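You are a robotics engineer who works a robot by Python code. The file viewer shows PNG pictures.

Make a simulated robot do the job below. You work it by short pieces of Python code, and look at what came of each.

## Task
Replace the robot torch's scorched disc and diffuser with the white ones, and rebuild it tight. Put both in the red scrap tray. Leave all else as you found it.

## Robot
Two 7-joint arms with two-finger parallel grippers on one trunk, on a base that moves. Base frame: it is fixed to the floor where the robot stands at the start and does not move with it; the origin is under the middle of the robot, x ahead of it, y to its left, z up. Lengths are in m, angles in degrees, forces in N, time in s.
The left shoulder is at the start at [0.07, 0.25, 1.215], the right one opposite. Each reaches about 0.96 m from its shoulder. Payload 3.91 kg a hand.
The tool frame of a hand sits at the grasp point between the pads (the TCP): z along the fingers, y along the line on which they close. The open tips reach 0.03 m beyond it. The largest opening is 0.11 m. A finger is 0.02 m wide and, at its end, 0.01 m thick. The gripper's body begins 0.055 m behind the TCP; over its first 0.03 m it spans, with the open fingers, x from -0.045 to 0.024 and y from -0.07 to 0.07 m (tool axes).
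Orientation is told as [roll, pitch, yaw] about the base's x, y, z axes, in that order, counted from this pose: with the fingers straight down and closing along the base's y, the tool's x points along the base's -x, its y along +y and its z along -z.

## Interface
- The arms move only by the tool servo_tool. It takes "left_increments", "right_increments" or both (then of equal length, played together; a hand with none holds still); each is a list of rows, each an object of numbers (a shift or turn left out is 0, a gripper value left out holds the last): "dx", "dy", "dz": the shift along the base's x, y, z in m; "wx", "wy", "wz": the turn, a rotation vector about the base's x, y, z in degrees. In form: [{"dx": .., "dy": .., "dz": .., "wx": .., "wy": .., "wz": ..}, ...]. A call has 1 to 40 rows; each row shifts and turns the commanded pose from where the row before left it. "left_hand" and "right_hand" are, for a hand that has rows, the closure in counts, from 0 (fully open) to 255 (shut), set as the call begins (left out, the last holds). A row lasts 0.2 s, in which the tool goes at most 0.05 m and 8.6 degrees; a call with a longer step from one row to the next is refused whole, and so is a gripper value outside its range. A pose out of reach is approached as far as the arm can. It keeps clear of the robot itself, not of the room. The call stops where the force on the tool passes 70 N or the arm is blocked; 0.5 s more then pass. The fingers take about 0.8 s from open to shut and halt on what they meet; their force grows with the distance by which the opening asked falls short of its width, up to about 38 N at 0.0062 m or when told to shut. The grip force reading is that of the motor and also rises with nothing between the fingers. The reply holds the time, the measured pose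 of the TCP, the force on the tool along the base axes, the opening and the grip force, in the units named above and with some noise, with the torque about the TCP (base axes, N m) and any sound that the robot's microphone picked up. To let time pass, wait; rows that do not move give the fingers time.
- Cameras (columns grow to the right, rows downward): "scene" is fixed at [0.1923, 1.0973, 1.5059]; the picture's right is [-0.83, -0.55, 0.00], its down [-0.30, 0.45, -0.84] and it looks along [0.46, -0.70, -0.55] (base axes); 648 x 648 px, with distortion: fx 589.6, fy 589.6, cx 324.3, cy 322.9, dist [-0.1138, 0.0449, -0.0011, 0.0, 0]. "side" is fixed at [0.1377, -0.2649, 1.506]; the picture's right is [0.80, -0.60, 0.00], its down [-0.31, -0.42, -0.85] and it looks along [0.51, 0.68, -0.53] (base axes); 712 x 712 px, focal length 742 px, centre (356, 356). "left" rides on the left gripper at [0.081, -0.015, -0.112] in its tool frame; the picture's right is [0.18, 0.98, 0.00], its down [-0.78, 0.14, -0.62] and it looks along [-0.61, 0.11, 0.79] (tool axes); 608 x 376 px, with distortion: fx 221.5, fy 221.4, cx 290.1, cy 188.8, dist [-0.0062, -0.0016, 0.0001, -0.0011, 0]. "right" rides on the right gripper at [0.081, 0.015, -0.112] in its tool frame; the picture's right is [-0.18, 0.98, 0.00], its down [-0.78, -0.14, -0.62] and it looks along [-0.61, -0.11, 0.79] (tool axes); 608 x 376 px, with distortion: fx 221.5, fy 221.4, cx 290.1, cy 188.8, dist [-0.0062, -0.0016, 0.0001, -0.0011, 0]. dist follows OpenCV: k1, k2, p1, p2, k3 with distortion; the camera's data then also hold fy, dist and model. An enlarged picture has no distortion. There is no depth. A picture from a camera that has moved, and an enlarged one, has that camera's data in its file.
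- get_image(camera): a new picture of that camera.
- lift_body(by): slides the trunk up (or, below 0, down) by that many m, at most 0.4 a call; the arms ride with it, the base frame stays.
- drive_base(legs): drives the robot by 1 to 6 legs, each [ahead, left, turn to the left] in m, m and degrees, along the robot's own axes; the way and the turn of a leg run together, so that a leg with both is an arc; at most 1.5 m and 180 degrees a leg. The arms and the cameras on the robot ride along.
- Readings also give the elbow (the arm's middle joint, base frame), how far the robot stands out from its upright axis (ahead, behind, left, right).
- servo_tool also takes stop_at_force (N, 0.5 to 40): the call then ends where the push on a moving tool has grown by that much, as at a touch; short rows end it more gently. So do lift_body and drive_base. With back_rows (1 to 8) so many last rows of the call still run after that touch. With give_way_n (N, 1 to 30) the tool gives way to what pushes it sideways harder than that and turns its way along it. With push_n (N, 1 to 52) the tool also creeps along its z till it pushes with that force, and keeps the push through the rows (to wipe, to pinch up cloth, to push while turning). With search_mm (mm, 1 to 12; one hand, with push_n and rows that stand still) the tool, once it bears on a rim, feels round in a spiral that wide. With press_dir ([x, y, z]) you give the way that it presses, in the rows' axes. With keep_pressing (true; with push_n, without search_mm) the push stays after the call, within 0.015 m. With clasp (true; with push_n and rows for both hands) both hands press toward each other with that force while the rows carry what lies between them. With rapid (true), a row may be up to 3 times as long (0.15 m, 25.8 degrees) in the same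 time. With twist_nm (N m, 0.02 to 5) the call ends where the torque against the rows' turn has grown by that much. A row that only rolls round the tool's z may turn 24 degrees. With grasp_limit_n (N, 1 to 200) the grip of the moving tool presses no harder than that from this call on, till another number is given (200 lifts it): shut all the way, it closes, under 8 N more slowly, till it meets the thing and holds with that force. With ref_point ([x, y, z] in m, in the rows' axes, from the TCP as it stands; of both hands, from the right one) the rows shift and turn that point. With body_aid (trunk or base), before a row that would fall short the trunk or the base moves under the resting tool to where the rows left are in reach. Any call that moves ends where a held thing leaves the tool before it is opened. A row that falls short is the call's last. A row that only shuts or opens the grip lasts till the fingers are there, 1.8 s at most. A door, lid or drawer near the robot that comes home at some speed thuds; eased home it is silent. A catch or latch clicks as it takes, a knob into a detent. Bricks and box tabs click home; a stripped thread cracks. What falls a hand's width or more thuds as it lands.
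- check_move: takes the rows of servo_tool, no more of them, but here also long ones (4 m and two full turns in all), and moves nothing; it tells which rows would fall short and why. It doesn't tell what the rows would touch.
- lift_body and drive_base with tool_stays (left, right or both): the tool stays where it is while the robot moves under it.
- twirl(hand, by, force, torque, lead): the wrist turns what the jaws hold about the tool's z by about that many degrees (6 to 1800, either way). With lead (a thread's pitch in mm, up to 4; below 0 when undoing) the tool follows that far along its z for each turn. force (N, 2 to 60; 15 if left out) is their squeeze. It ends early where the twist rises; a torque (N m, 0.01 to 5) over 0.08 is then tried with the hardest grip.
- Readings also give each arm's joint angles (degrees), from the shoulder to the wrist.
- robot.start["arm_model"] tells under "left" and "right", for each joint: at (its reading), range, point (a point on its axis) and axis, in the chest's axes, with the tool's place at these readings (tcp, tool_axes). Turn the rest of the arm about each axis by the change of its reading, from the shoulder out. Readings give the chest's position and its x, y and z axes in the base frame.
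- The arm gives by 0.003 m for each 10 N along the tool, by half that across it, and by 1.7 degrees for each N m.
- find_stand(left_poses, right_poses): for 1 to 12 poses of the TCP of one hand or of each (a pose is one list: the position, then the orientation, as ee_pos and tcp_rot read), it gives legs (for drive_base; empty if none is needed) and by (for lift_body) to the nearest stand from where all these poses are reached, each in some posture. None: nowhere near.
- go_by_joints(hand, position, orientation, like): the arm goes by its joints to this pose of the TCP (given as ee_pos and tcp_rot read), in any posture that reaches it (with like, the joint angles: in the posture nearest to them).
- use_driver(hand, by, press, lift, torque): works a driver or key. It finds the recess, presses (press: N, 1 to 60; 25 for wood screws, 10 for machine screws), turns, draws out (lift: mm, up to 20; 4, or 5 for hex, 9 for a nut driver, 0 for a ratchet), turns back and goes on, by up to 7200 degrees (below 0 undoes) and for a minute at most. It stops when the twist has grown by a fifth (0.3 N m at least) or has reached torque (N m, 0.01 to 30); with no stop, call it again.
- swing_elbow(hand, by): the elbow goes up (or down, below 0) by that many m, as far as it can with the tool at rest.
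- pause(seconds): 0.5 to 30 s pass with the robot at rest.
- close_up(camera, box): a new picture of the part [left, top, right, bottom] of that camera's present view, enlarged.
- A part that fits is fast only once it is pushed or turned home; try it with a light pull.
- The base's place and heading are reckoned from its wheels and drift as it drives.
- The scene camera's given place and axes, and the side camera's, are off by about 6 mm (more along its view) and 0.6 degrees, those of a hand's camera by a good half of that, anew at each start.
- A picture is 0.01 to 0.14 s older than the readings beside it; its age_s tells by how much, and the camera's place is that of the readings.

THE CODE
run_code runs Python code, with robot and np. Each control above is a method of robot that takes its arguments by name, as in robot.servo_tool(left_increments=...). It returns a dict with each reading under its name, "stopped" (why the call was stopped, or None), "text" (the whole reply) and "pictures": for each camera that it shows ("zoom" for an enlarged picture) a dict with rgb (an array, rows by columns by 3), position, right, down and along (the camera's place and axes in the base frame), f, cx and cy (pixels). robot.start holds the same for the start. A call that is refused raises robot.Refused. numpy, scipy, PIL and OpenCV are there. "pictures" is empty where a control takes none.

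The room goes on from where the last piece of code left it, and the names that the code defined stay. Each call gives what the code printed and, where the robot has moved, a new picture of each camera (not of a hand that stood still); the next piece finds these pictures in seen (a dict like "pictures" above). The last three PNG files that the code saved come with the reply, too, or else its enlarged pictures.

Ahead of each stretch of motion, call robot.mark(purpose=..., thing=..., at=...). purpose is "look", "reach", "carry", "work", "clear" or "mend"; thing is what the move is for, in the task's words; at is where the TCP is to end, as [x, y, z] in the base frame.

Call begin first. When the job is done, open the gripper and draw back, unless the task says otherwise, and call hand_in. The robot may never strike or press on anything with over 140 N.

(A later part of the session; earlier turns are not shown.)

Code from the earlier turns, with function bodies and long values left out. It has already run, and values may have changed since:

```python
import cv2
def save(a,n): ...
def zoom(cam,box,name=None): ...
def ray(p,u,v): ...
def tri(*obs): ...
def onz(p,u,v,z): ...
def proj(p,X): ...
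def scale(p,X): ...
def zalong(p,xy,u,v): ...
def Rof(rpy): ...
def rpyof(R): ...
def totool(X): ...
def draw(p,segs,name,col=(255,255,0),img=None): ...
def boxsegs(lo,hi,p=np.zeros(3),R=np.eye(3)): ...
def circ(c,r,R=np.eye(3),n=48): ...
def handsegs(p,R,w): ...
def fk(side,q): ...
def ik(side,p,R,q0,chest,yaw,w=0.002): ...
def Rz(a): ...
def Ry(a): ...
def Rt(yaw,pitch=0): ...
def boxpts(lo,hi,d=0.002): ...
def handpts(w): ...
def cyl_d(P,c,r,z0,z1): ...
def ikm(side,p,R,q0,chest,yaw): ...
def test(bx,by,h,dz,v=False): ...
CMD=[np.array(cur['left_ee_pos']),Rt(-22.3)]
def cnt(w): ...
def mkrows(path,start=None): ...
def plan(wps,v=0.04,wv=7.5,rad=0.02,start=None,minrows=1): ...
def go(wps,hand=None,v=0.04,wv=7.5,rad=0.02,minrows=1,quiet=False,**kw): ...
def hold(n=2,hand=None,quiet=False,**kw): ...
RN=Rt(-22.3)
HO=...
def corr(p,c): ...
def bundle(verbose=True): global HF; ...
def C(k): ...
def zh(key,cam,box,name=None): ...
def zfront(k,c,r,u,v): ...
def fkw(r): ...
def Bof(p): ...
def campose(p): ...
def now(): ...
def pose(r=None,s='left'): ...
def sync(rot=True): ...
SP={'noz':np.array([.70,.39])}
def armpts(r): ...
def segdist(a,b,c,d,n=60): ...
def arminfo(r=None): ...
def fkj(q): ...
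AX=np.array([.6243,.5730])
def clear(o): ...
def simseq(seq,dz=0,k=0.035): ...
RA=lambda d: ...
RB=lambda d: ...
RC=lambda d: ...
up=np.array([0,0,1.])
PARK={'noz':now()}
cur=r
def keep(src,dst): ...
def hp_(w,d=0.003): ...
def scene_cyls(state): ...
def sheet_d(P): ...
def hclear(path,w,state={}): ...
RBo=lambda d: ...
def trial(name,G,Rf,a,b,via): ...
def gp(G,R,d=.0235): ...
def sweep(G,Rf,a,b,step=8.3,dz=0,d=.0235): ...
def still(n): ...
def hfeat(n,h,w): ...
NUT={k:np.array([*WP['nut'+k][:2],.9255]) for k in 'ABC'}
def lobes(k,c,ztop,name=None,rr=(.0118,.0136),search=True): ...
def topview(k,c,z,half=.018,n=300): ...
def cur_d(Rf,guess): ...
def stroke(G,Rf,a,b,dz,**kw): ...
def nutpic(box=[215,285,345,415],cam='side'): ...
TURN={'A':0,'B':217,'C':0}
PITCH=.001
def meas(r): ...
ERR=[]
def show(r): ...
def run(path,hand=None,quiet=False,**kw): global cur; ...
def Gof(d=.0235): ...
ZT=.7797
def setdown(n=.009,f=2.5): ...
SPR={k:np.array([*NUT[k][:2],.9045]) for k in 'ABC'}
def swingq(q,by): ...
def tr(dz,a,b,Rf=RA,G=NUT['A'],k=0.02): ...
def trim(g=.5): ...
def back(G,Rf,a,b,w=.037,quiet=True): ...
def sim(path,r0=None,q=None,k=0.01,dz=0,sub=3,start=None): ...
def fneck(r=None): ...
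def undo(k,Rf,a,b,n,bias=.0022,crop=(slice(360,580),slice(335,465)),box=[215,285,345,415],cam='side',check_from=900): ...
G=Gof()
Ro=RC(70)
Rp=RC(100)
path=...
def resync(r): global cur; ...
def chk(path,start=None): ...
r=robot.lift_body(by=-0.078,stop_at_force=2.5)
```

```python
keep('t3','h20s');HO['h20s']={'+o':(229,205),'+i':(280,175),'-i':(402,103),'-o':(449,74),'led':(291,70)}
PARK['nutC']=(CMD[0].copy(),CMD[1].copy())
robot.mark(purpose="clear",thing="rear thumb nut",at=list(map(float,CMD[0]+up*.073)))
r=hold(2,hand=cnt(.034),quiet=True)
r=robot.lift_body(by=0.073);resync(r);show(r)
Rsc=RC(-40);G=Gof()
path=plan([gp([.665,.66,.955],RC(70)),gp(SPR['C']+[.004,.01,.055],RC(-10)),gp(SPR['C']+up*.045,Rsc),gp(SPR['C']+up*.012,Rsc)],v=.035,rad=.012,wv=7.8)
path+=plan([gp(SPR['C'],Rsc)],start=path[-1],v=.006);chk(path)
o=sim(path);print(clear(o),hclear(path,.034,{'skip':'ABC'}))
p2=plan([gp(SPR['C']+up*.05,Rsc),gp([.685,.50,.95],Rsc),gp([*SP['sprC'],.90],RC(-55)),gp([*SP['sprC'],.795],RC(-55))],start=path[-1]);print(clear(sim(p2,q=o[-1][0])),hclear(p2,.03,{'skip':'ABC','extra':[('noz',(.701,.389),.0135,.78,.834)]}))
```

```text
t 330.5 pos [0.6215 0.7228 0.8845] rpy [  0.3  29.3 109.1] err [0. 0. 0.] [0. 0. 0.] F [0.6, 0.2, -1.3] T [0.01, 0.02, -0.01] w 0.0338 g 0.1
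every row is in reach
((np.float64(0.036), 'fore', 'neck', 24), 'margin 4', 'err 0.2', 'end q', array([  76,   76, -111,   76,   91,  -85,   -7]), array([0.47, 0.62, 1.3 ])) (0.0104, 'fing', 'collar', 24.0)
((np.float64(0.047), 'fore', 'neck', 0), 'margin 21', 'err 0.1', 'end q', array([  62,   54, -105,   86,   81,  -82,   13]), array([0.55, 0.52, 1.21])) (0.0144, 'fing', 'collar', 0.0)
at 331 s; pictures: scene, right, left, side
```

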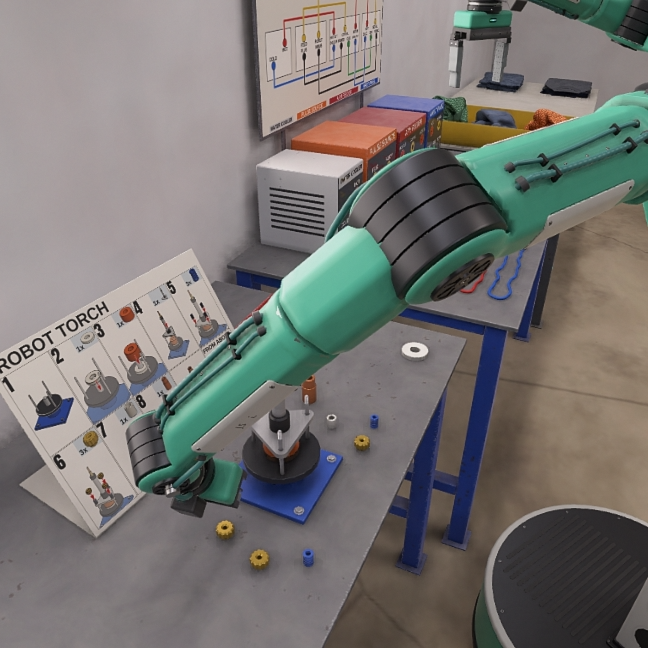

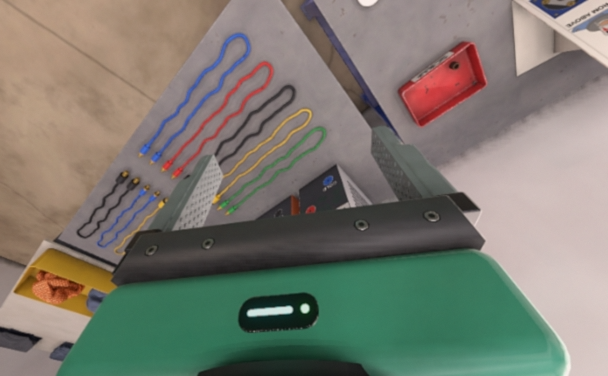

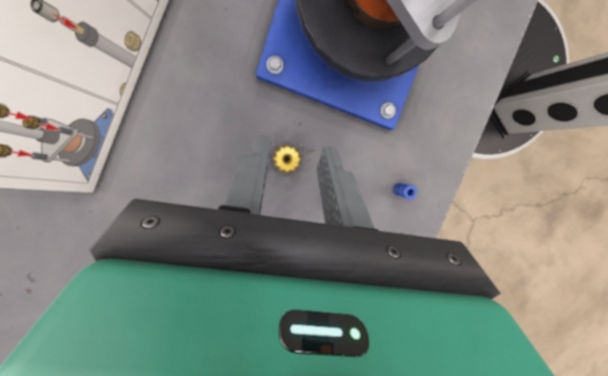

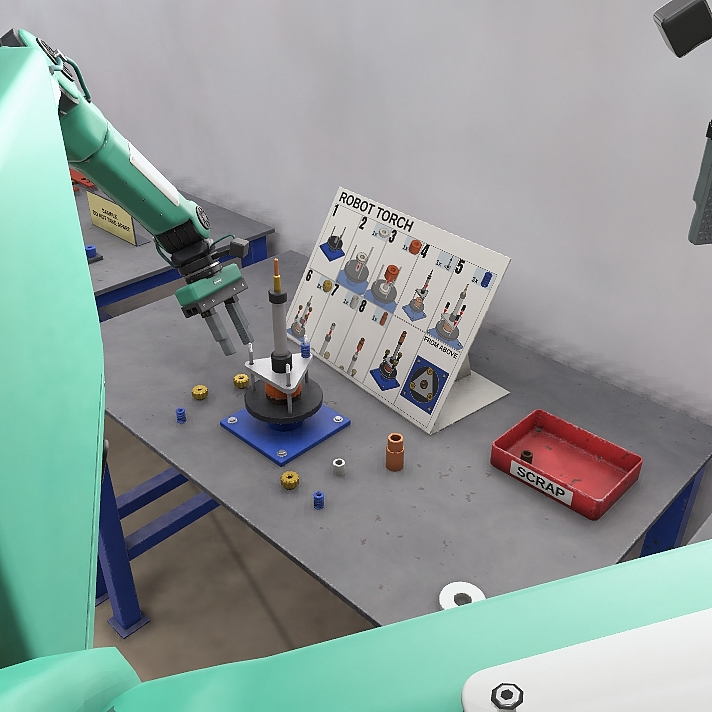

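```python
robot.mark(purpose="reach",thing="rear spring",at=list(map(float,path[-1][0])))
r=run(path);arminfo()
zh('t2','left',[210,70,380,190],'a.png');_=zh('t','scene',[180,470,340,630],'c.png');keep('t','Cparts')
```

```text
t 336.6 pos [0.6837 0.5749 0.926 ] rpy [ -0.1  30.  -31. ] err [ 0.3 -0.3  1.2] [-0.1  0.  -0. ] F [0.2, 0.0, 0.0] T [0.02, 0.0, 0.01] w 0.0338 g 0.1
q [81.6, 75.7, -118.7, 77.4, 92.3, -83.2, -7.0] elbow [0.4758, 0.621, 1.3093] chest z 1.3372 forearm-neck 0.102
at 337 s; pictures: scene, left, side, a.png, c.png
```

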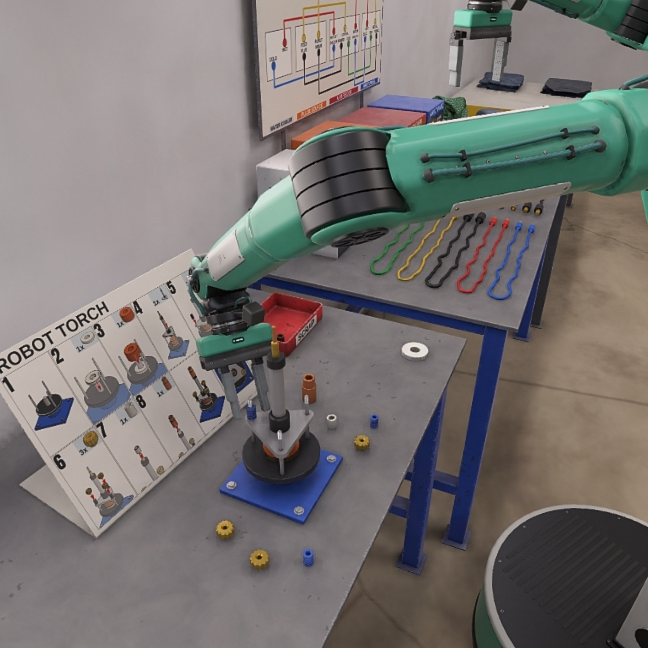

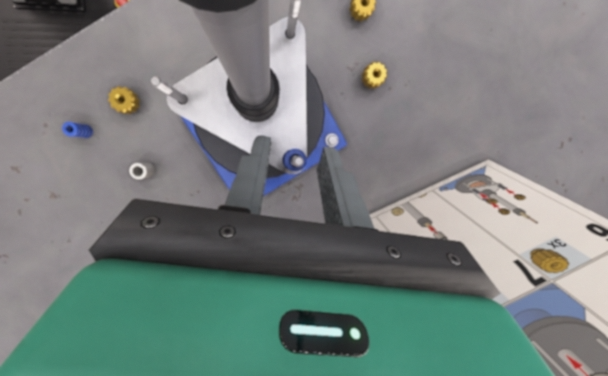

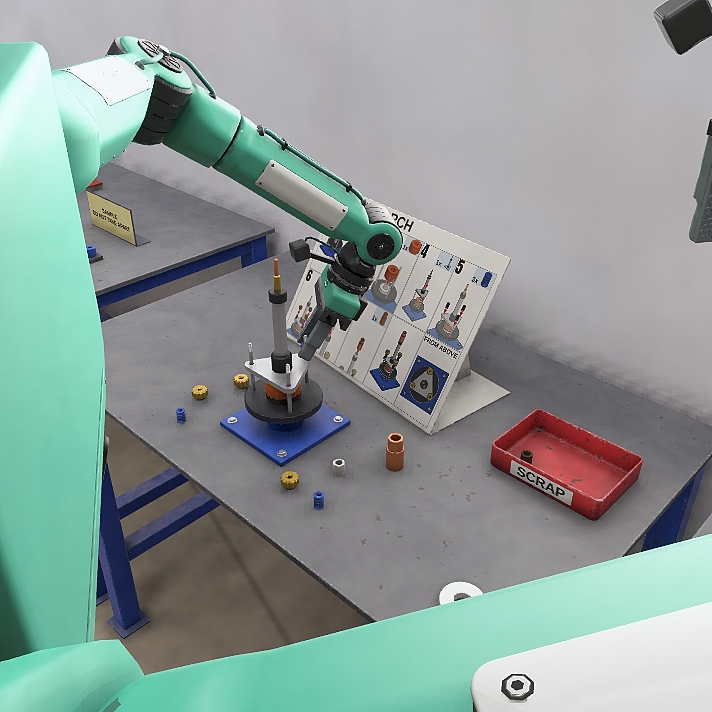

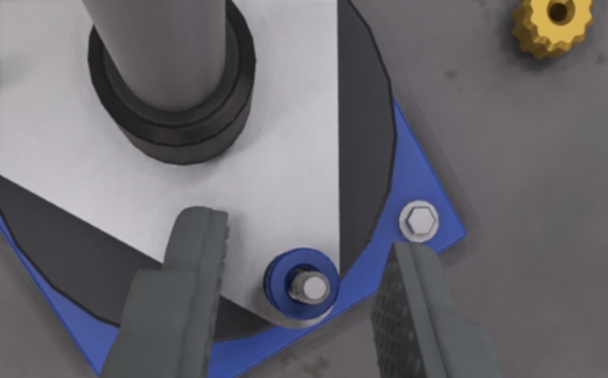

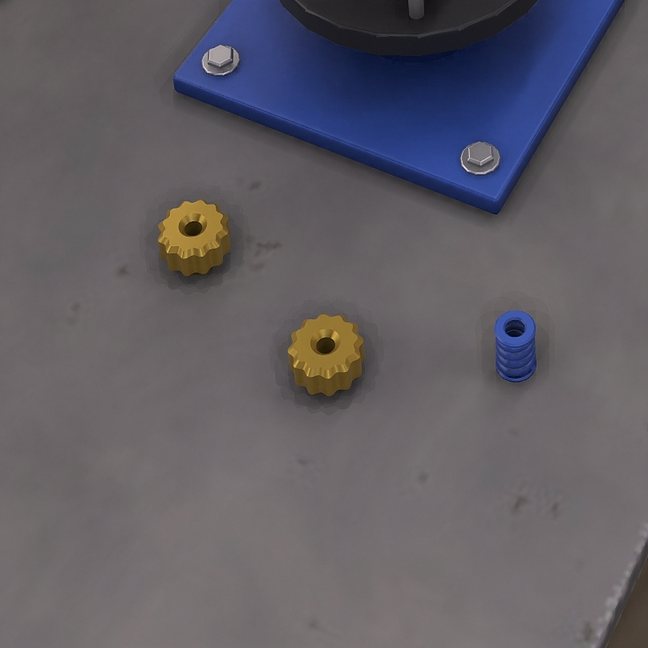

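```python
print('nut C',onz(C('Cparts'),193,224,ZT+.0187))
r=hold(3,hand=255,grasp_limit_n=18)
G=Gof()
robot.mark(purpose="carry",thing="rear spring",at=list(map(float,gp([*SP['sprC'],.795],RC(-55))[0])))
r=go([gp(G+up*.042,Rsc)],v=.012)
zh('t2','left',[210,70,380,190],'a.png');keep('t2','sprC_ref');zh('t','scene',[195,340,305,450],'b.png');keep('t','sprC_refc')
G=Gof();Rp=RC(-55)
path=plan([gp(G+[.006,-.012,.008],Rsc),gp([.68,.49,.95],Rsc),gp([*SP['sprC']+[.005,.015],.90],Rp),gp([*SP['sprC'],.85],Rp),gp([*SP['sprC'],ZT+.0145+.005],Rp)],v=.035,rad=.012);chk(path)
print(clear(sim(path)),hclear(path,.014,{'skip':'ABC','extra':[('noz',(.701,.389),.0135,.78,.834)]}))
r=run(path);r=setdown(f=2);arminfo()
PARK['sprC']=(CMD[0].copy(),CMD[1].copy());print(Gof())
_=zh('t2','left',[210,70,380,190],'c.png')
```

```text
nut C [0.6239 0.7138 0.7984]
t 338.6 pos [0.6839 0.5751 0.926 ] rpy [ -0.2  30.  -31.1] err [ 0.6 -0.1  1.2] [-0.1  0.1 -0.1] F [-1.8, 0.8, 0.5] T [-0.01, -0.01, 0.02] w 0.0133 g 16.3
t 340.0 pos [0.6829 0.5764 0.9699] rpy [ -0.   29.9 -31.1] err [-0.5  1.2  3.1] [-0.1 -0.  -0.1] F [-0.2, 0.5, 0.2] T [0.0, 0.03, 0.0] w 0.0133 g 16.6
every row is in reach
((np.float64(0.073), 'fore', 'neck', 0), 'margin 23', 'err 0.0', 'end q', array([  65,   53, -110,   86,   83,  -79,   13]), array([0.55, 0.51, 1.22])) (0.028, 'fing', 'neck', 0.0)
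t 342.8 pos [0.6327 0.3364 0.8197] rpy [ -0.4  30.  -46. ] err [-0.5 -0.1  0.2] [-0.2  0.3  0.2] F [0.3, 0.0, -1.0] T [0.05, -0.03, 0.01] w 0.0133 g 15.7
t 344.2 pos [0.632  0.3372 0.8157] rpy [ -0.3  29.9 -45.9] err [-1.1  0.7 -0. ] [-0.2  0.1  0.2] F [-0.1, 0.6, 0.2] T [0.01, 0.0, 0.01] w 0.0133 g 16.2
    ["stopped in row 4 (left hand): the force on the tool changed by as much as was asked; the commanded pose now lies on the row's line, as far along as the tool got"]
q [72.9, 51.9, -121.4, 86.9, 88.3, -73.9, 14.2] elbow [0.5693, 0.4999, 1.2468] chest z 1.3327 forearm-neck 0.173
[0.625  0.345  0.7953]
at 344 s; pictures: scene, left, side, a.png, b.png, c.png
```

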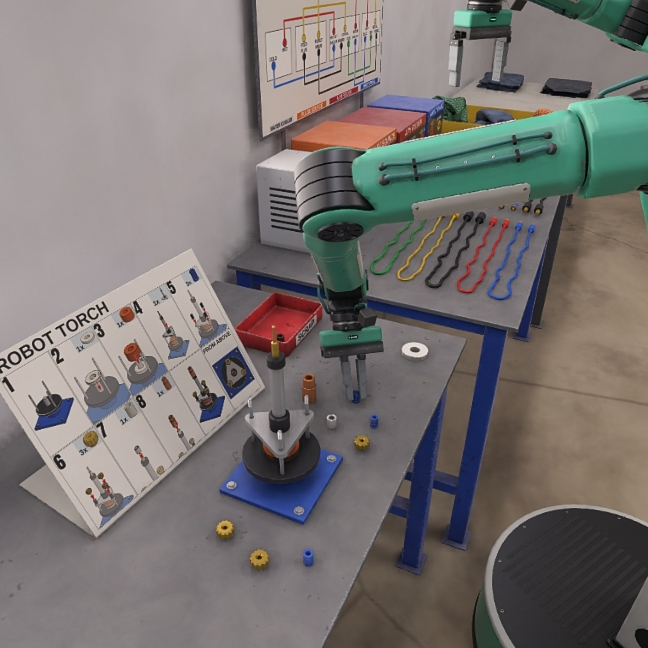

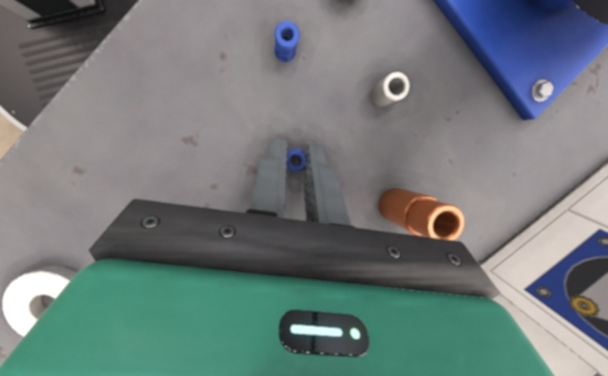

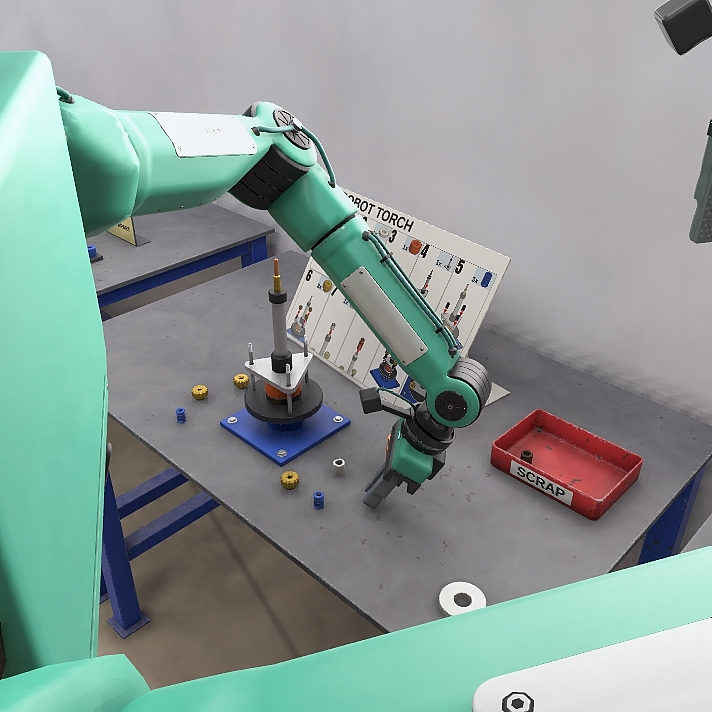

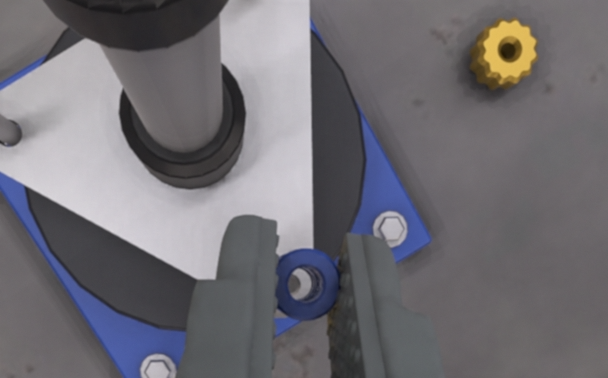

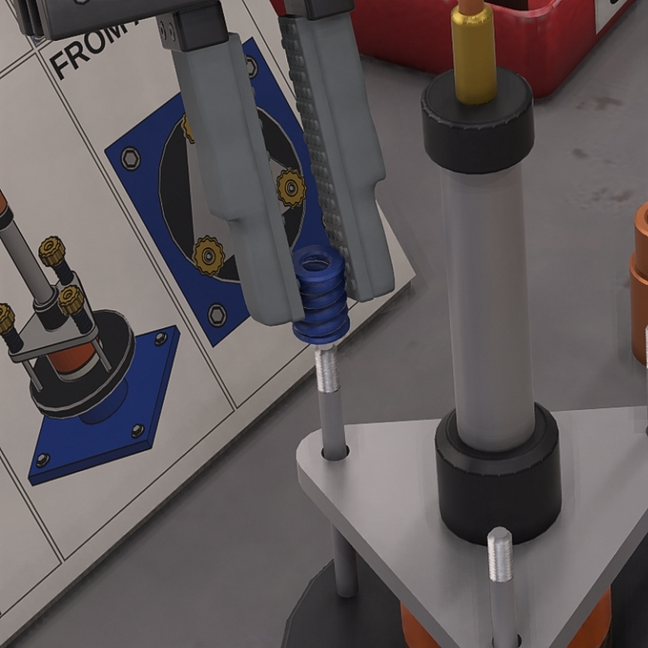

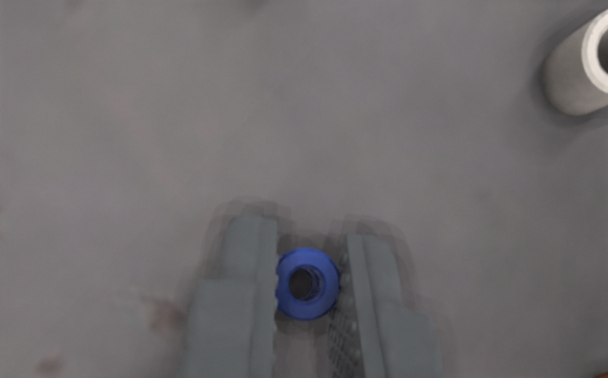

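```python
G=Gof()
path=still(2)+plan([gp(G+up*.05,RC(-55)),([.63,.47,1.10],Rt(-28,6)),([*AX,1.125],RN),([*AX,1.07],RN)],rad=.025)
path+=plan([([*AX,1.030],RN)],start=path[-1],v=.014);chk(path)
print(clear(sim(path)),hclear(path[:-4],.04,{'skip':'ABC'}))
robot.mark(purpose="reach",thing="torch neck with its plate",at=[*map(float,AX),1.03])
r=run(path,hand=cnt(.040),grasp_limit_n=200);arminfo()
zh('t','scene',[220,290,340,410],'a.png');zh('t2','left',[210,100,380,220],'b.png');_=zh('t3','side',[220,230,340,350],'c.png')
```

```text
every row is in reach
((np.float64(0.086), 'fore', 'neck', 20), 'margin 25', 'err 0.0', 'end q', array([  84,  105, -103,  107,   86,  -72,    3]), array([0.3 , 0.7 , 1.34])) (0.0129, 'fing', 'ring', 16.0)
t 349.1 pos [0.6239 0.574  1.0299] rpy [ -0.1   0.1 -22.4] err [-0.4  1.  -0.1] [-0.1  0.1 -0.1] F [-1.1, -0.2, 0.1] T [0.02, 0.03, 0.01] w 0.0404 g 0.2
q [98.3, 106.7, -112.7, 107.8, 83.0, -76.7, 2.3] elbow [0.2854, 0.7069, 1.3093] chest z 1.3319 forearm-neck 0.151
at 349 s; pictures: scene, left, side, a.png, b.png, c.png
```

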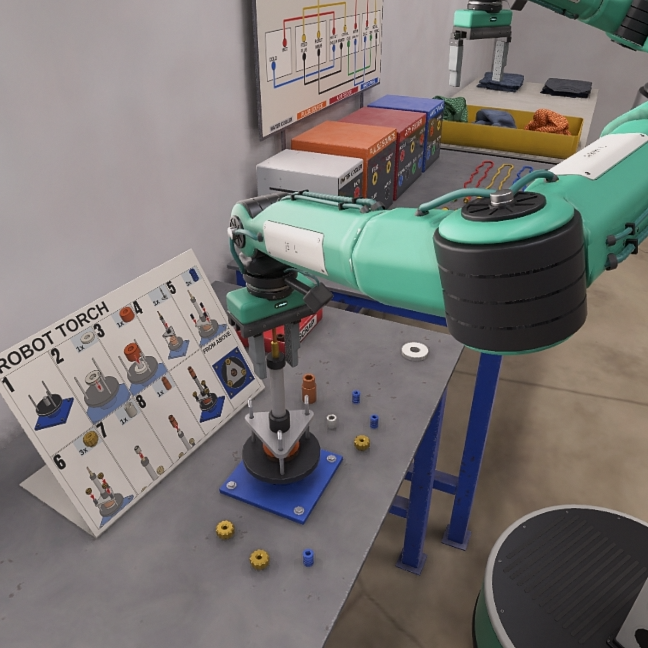

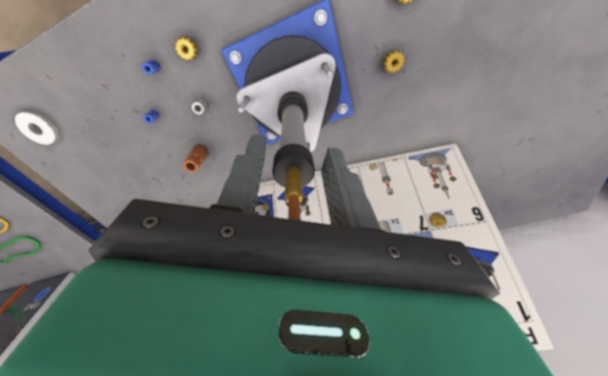

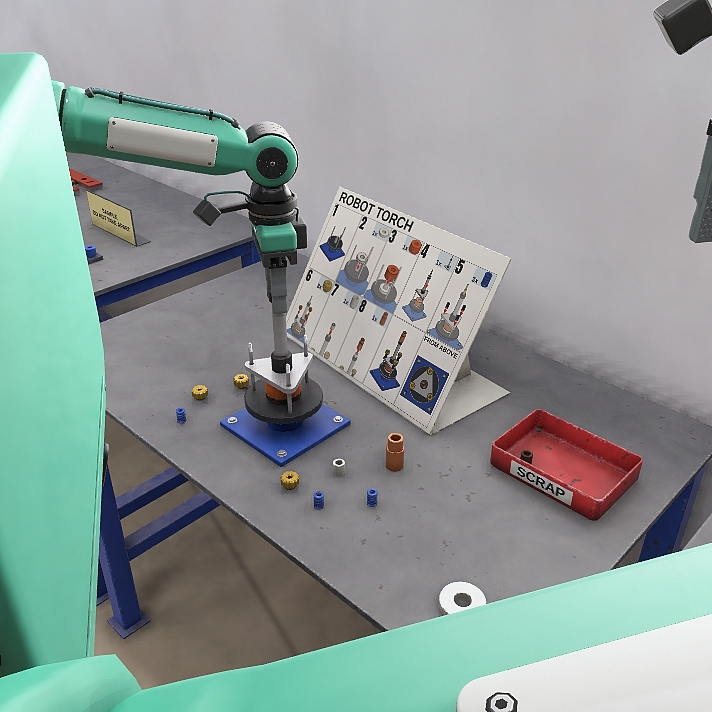

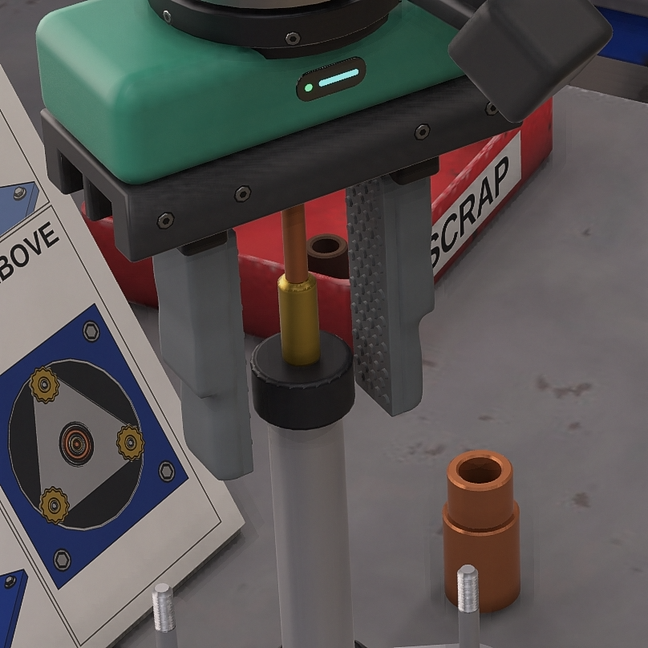

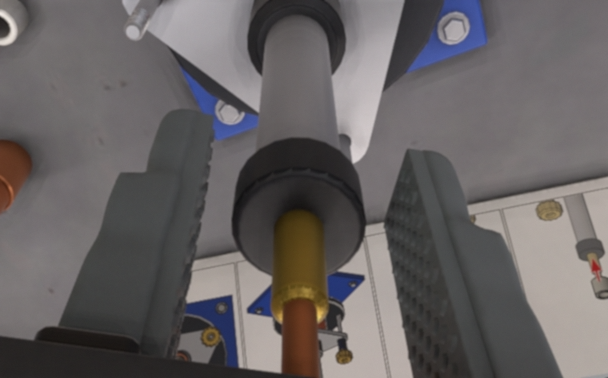

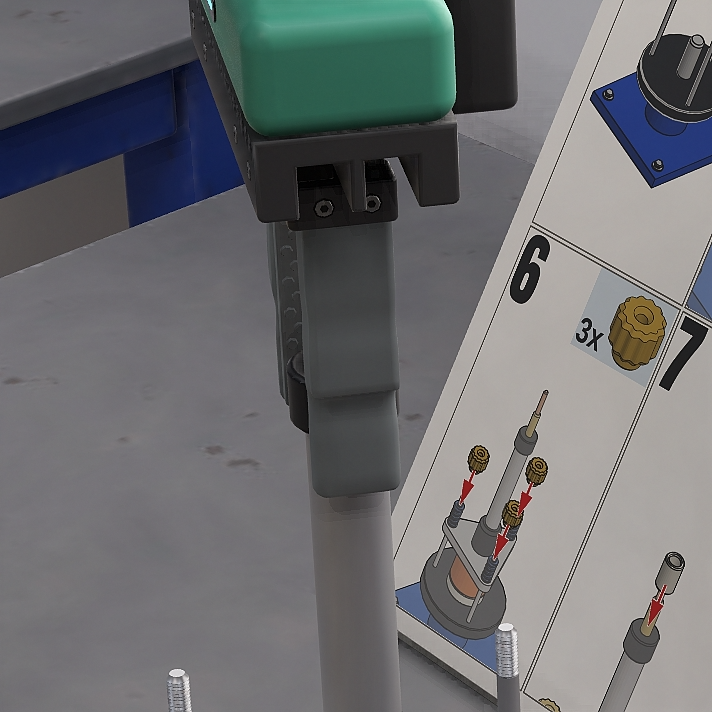

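```python
keep('t','studs_c');keep('t3','studs_s')
print('stud tops',tri((C('studs_c'),468,571),(C('studs_s'),505,628)),onz(C('studs_c'),163,589,.927),onz(C('studs_s'),178,674,.927))
trim(.6)
r=run([(np.array([*AX,1.030]),RN)]*3,hand=255)
zh('pl0l','left',[200,20,390,150]);zh('pl0s','side',[230,325,340,435]);zh('pl0c','scene',[230,385,335,490])
robot.mark(purpose="carry",thing="torch neck with its plate",at=[0.52,0.81,0.928])
r=go([(CMD[0]+up*.054,RN)],v=.006,stop_at_force=12)
zh('pl1l','left',[200,20,390,150],'a.png');zh('pl1s','side',[230,310,340,420],'b.png');_=zh('pl1c','scene',[230,375,335,480],'c.png')
```

```text
stud tops (array([0.6207, 0.5304, 0.9472]), [24.46, 24.46]) [0.6727 0.5815 0.927 ] [0.5923 0.6113 0.927 ]
t 350.0 pos [0.6247 0.5727 1.0298] rpy [ -0.    0.  -22.3] err [ 0.4 -0.3 -0.2] [ 0.  0. -0.] F [-0.9, 0.2, 0.1] T [0.09, -0.04, 0.01] w 0.026 g 38.1
t 352.9 pos [0.6242 0.5729 1.0852] rpy [ -0.2   0.1 -22.3] err [-0.1 -0.1  1.2] [-0.2  0.2 -0. ] F [0.1, 1.0, -5.4] T [0.0, -0.03, -0.02] w 0.026 g 37.9
at 353 s; pictures: scene, left, side, a.png, b.png, c.png
```

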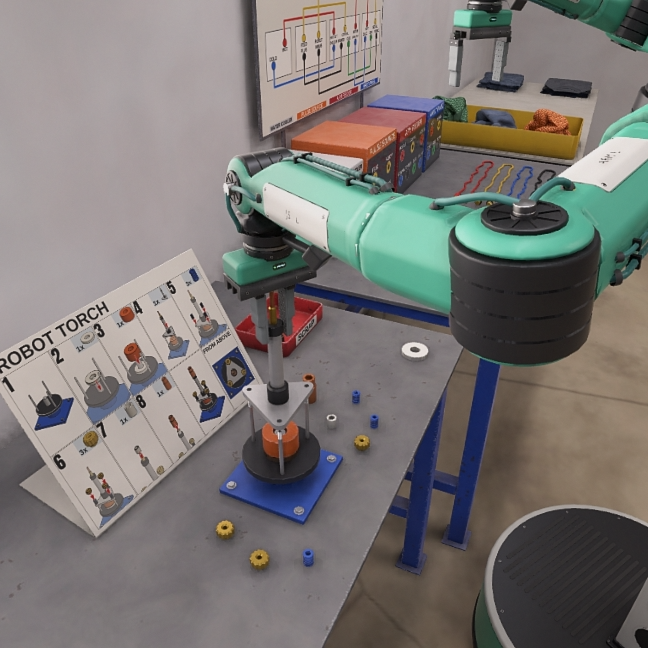

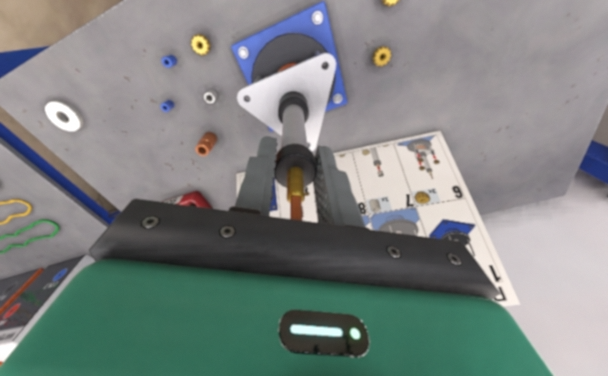

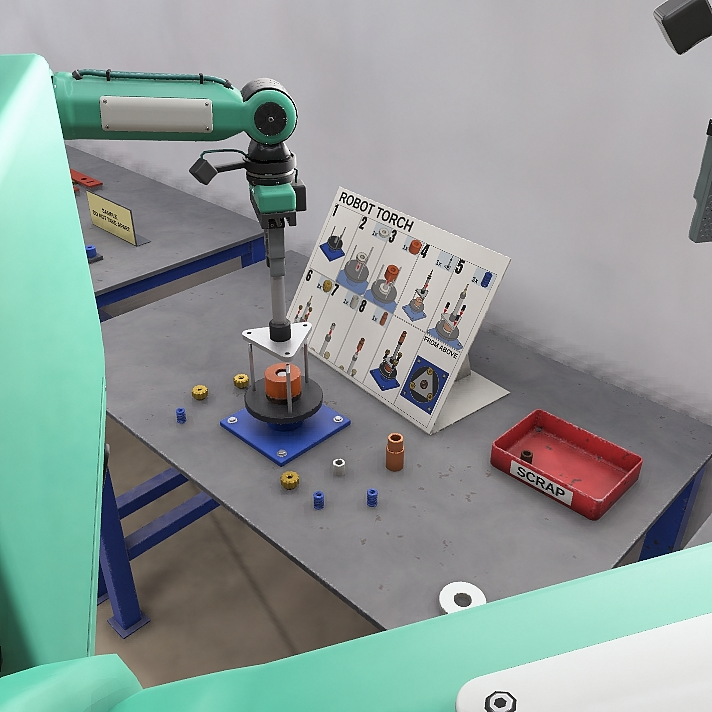

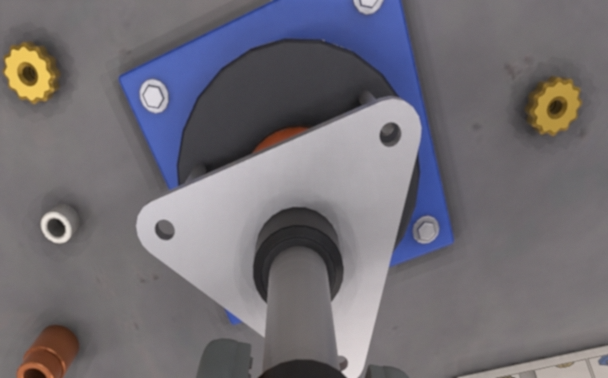

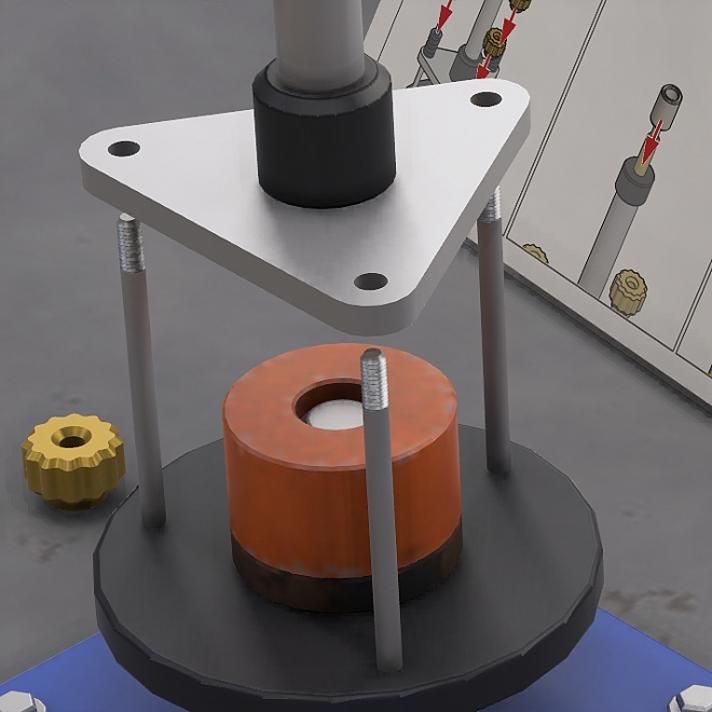

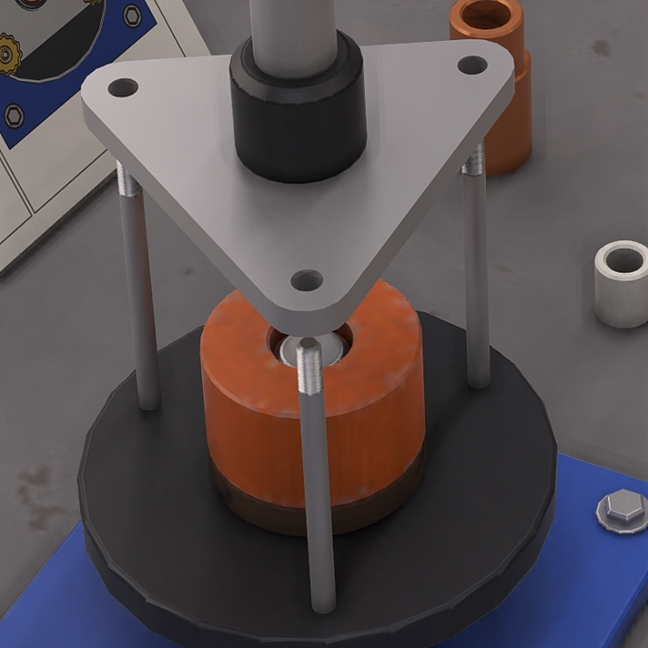

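```python
for n,a,b in (('A',(307,280),(124,149)),('B',(472,65),(371,281)),('C',(122,87),(486,99))): print(n,tri((C('pl1c'),*a),(C('pl1s'),*b)),NUT[n][:2])
print('post top',tri((C('pl1c'),311,352),(C('pl1s'),340,418)),'block top',zfront('pl1s',AX,.0285,343,468))
SP['neck']=np.array([.52,.81])
path=plan([(CMD[0]+[-.004,.01,.012],RN),([.55,.745,1.09],RN),([*SP['neck'],1.0],RN),([*SP['neck'],.934],RN)],v=.028,rad=.025);chk(path+[(np.array([*SP['neck'],.922]),RN)])
print(np.array([p for p,_ in path]));print(clear(sim(path)))
```

```text
A (array([0.5923, 0.6112, 0.9457]), [0.05, 0.05]) [0.5922 0.6121]
B (array([0.6062, 0.5258, 0.946 ]), [0.06, 0.06]) [0.606  0.5265]
C (array([0.6737, 0.5805, 0.9456]), [0.13, 0.13]) [0.6733 0.5812]
post top (array([0.6241, 0.5736, 0.8776]), [0.1, 0.1]) block top 0.8824
every row is in reach
[[0.6207 0.5818 1.0936]
 [0.6113 0.6038 1.0952]
 [0.6003 0.6291 1.0943]
 [0.5893 0.6545 1.0934]
 [0.5782 0.6799 1.0924]
 [0.5672 0.7053 1.0915]
 [0.5563 0.7304 1.0899]
 [0.5471 0.7512 1.0793]
 [0.5396 0.7675 1.0589]
 [0.5324 0.7831 1.0372]
 [0.5252 0.7986 1.0155]
 [0.5208 0.8083 0.9915]
 [0.52   0.81   0.9645]
 [0.52   0.81   0.9437]
 [0.52   0.81   0.934 ]]
((np.float64(0.15), 'fore', 'neck', 0), 'margin 22', 'err 0.0', 'end q', array([  99,  118, -125,   80,   90,  -63,  -37]), array([0.21, 0.71, 1.29]))
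at 353 s; pictures: scene, side
```

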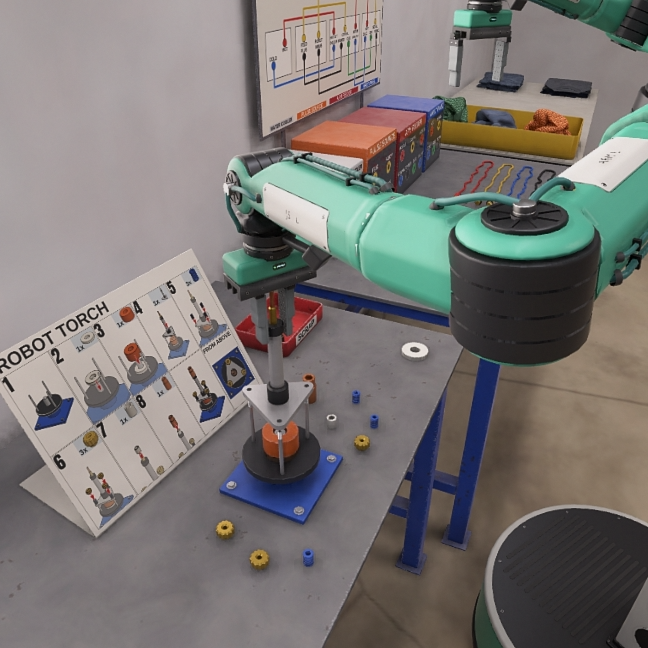

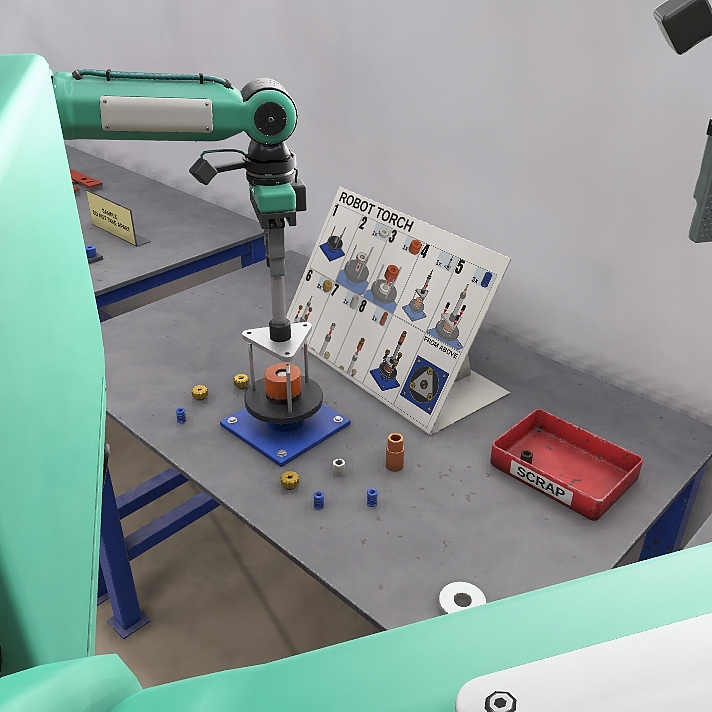

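```python
r=run(path);r=setdown(n=.011,f=3.5);arminfo()
PARK['neck']=(CMD[0].copy(),CMD[1].copy())
zh('pl2l','left',[200,20,390,150],'a.png');_=zh('t3','side',[100,280,240,420],'b.png')
```

```text
t 356.3 pos [0.519  0.8092 0.9346] rpy [ -0.1   0.2 -22.3] err [-1.  -0.8  0.6] [-0.   0.2 -0. ] F [0.4, -0.1, -4.6] T [0.02, -0.01, 0.02] w 0.026 g 38.0
t 357.9 pos [0.5199 0.8097 0.9277] rpy [ -0.1   0.1 -22.4] err [-0.1 -0.3 -0. ] [-0.1  0.2 -0.1] F [-0.3, -0.1, -4.5] T [-0.01, 0.03, 0.01] w 0.026 g 37.3
    ["stopped in row 6 (left hand): the force on the tool changed by as much as was asked; the commanded pose now lies on the row's line, as far along as the tool got"]
q [109.0, 121.8, -126.4, 80.3, 83.0, -68.8, -37.0] elbow [0.1898, 0.7022, 1.2579] chest z 1.3331 forearm-neck 0.264
at 358 s; pictures: scene, left, side, a.png, b.png
```

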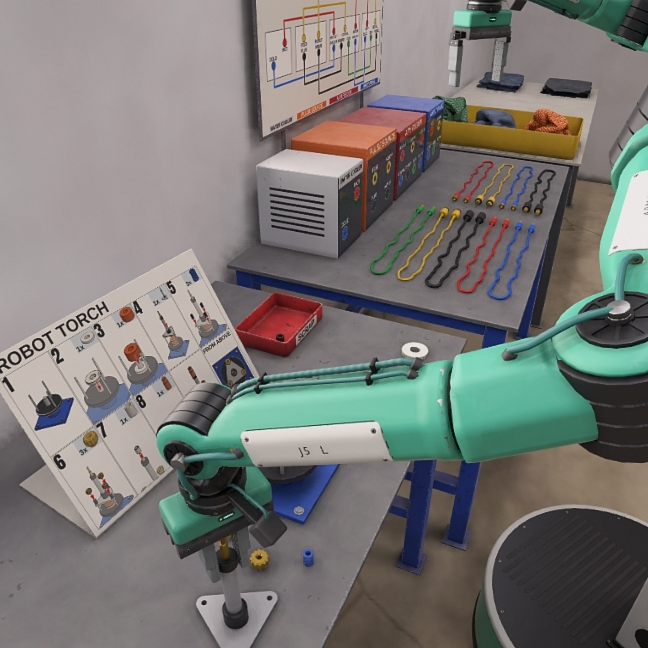

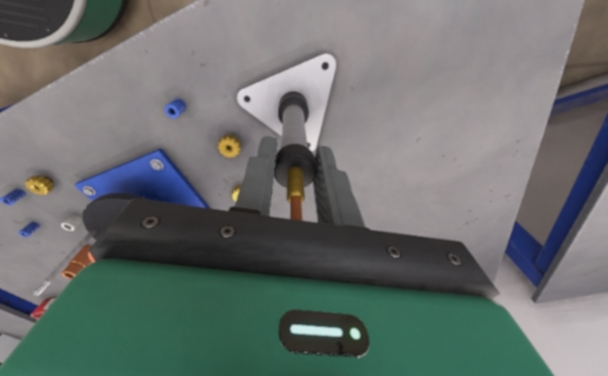

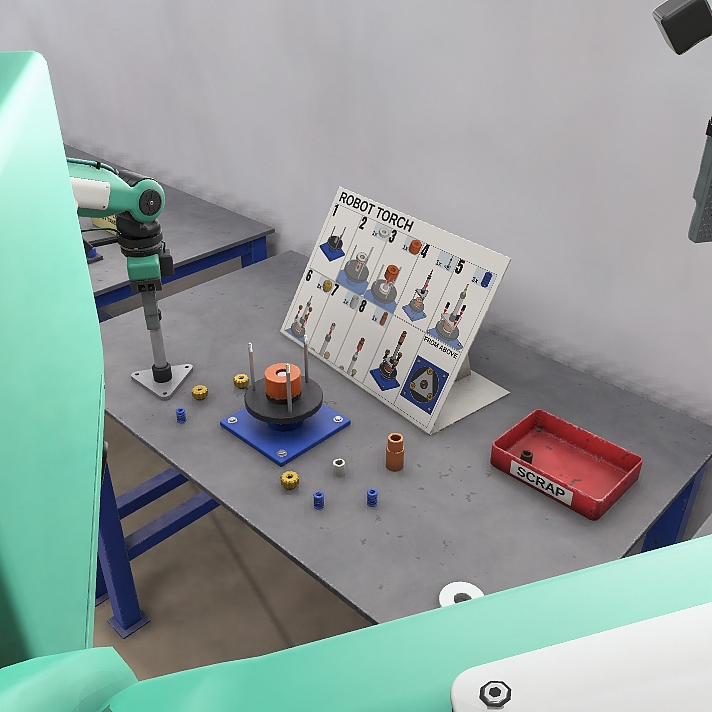

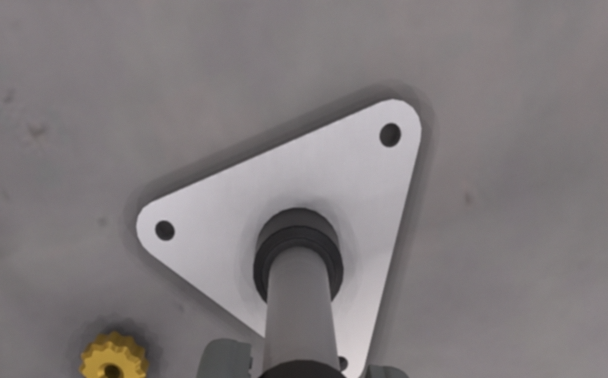

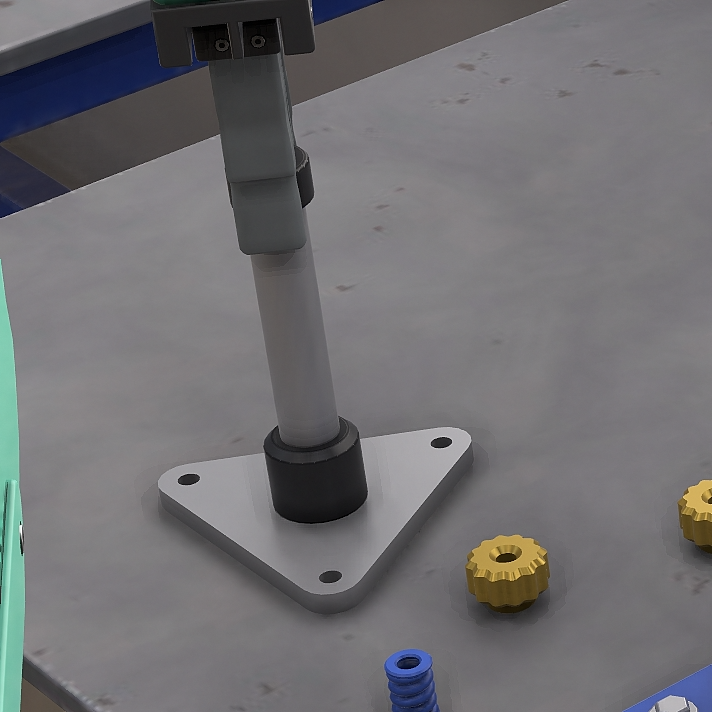

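```python
RD=Rt(-50.6,-9);PO=np.array([.6241,.5733])
OBST={'neck':([*SP['neck'],.78],[*SP['neck'],.97],.012)}
def scene_cyls(state):
    L=[]
    c=AX if state.get('neck','on')=='on' else SP['neck'];dz=0 if state.get('neck','on')=='on' else -.102
    L+=[(n,c,rr,a+dz,b+dz) for n,rr,a,b in [('collar',.016,.889,.914),('neck',.01,.914,1.01),('ring',.0137,1.007,1.023),('brass',.0052,1.02,1.047),('tip',.003,1.047,1.072)]]
    for k in 'ABC':
        if k not in state.get('skip',''): L.append(('nut'+k,NUT[k],.0137,.89,.931))
        elif state.get('studs'): L.append(('stud'+k,NUT[k],.003,.84,.927))
    if not state.get('noflange'): L.append(('flange',AX,.063,.79,.8395))
    return L+state.get('extra',[])
ST={'neck':'off','skip':'ABC','studs':True,'noflange':True}
p0=CMD[0].copy();GB_=np.array([*PO,.866])   # grip point 6.5 mm from the tips
path=[(p0-up*.0008,RN)]*2+plan([(p0+up*.095,RN),gp([.60,.63,.975],RD),gp(GB_+up*.085,RD),gp(GB_+up*.035,RD)],rad=.015,start=(p0-up*.0008,RN));chk(path)
print(clear(sim(path)),hclear(path[4:],.071,ST),hclear([gp(GB_,RD),gp([*PO,.849],RD)],.071,ST));print(np.array([p for p,_ in path[:7]]))
robot.mark(purpose="reach",thing="orange block",at=list(map(float,gp(GB_,RD)[0])))
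r=run(path,hand=cnt(.071));arminfo()
zh('t2','left',[190,50,400,190],'a.png');zh('t','scene',[215,365,335,485],'b.png');_=zh('t3','side',[215,300,345,430],'c.png')
```

```text
every row is in reach
((np.float64(0.085), 'fore', 'neck', 1), 'margin 15', 'err 0.0', 'end q', array([ 100,  103, -132,  101,   86,  -51,  -31]), array([0.3 , 0.7 , 1.31])) (0.0109, 'fing', 'studB', 8.0) (0.005, 'body', 'studC', 1.0)
[[0.52   0.81   0.9269]
 [0.52   0.81   0.9269]
 [0.52   0.81   0.9463]
 [0.52   0.81   0.9812]
 [0.521  0.8077 1.0171]
 [0.5343 0.7773 1.0182]
 [0.5498 0.7421 1.0133]]
t 361.6 pos [0.6206 0.5765 0.9239] rpy [ -0.4  -9.1 -50.6] err [-1.2  0.3 -0.3] [-0.3  0.2 -0.1] F [-0.2, 0.1, 0.0] T [0.03, -0.01, -0.01] w 0.0715 g 0.1
q [96.5, 103.5, -129.4, 100.9, 87.0, -50.0, -31.4] elbow [0.3046, 0.7012, 1.3129] chest z 1.3331 forearm-neck 0.055
at 362 s; pictures: scene, left, side, a.png, b.png, c.png
```

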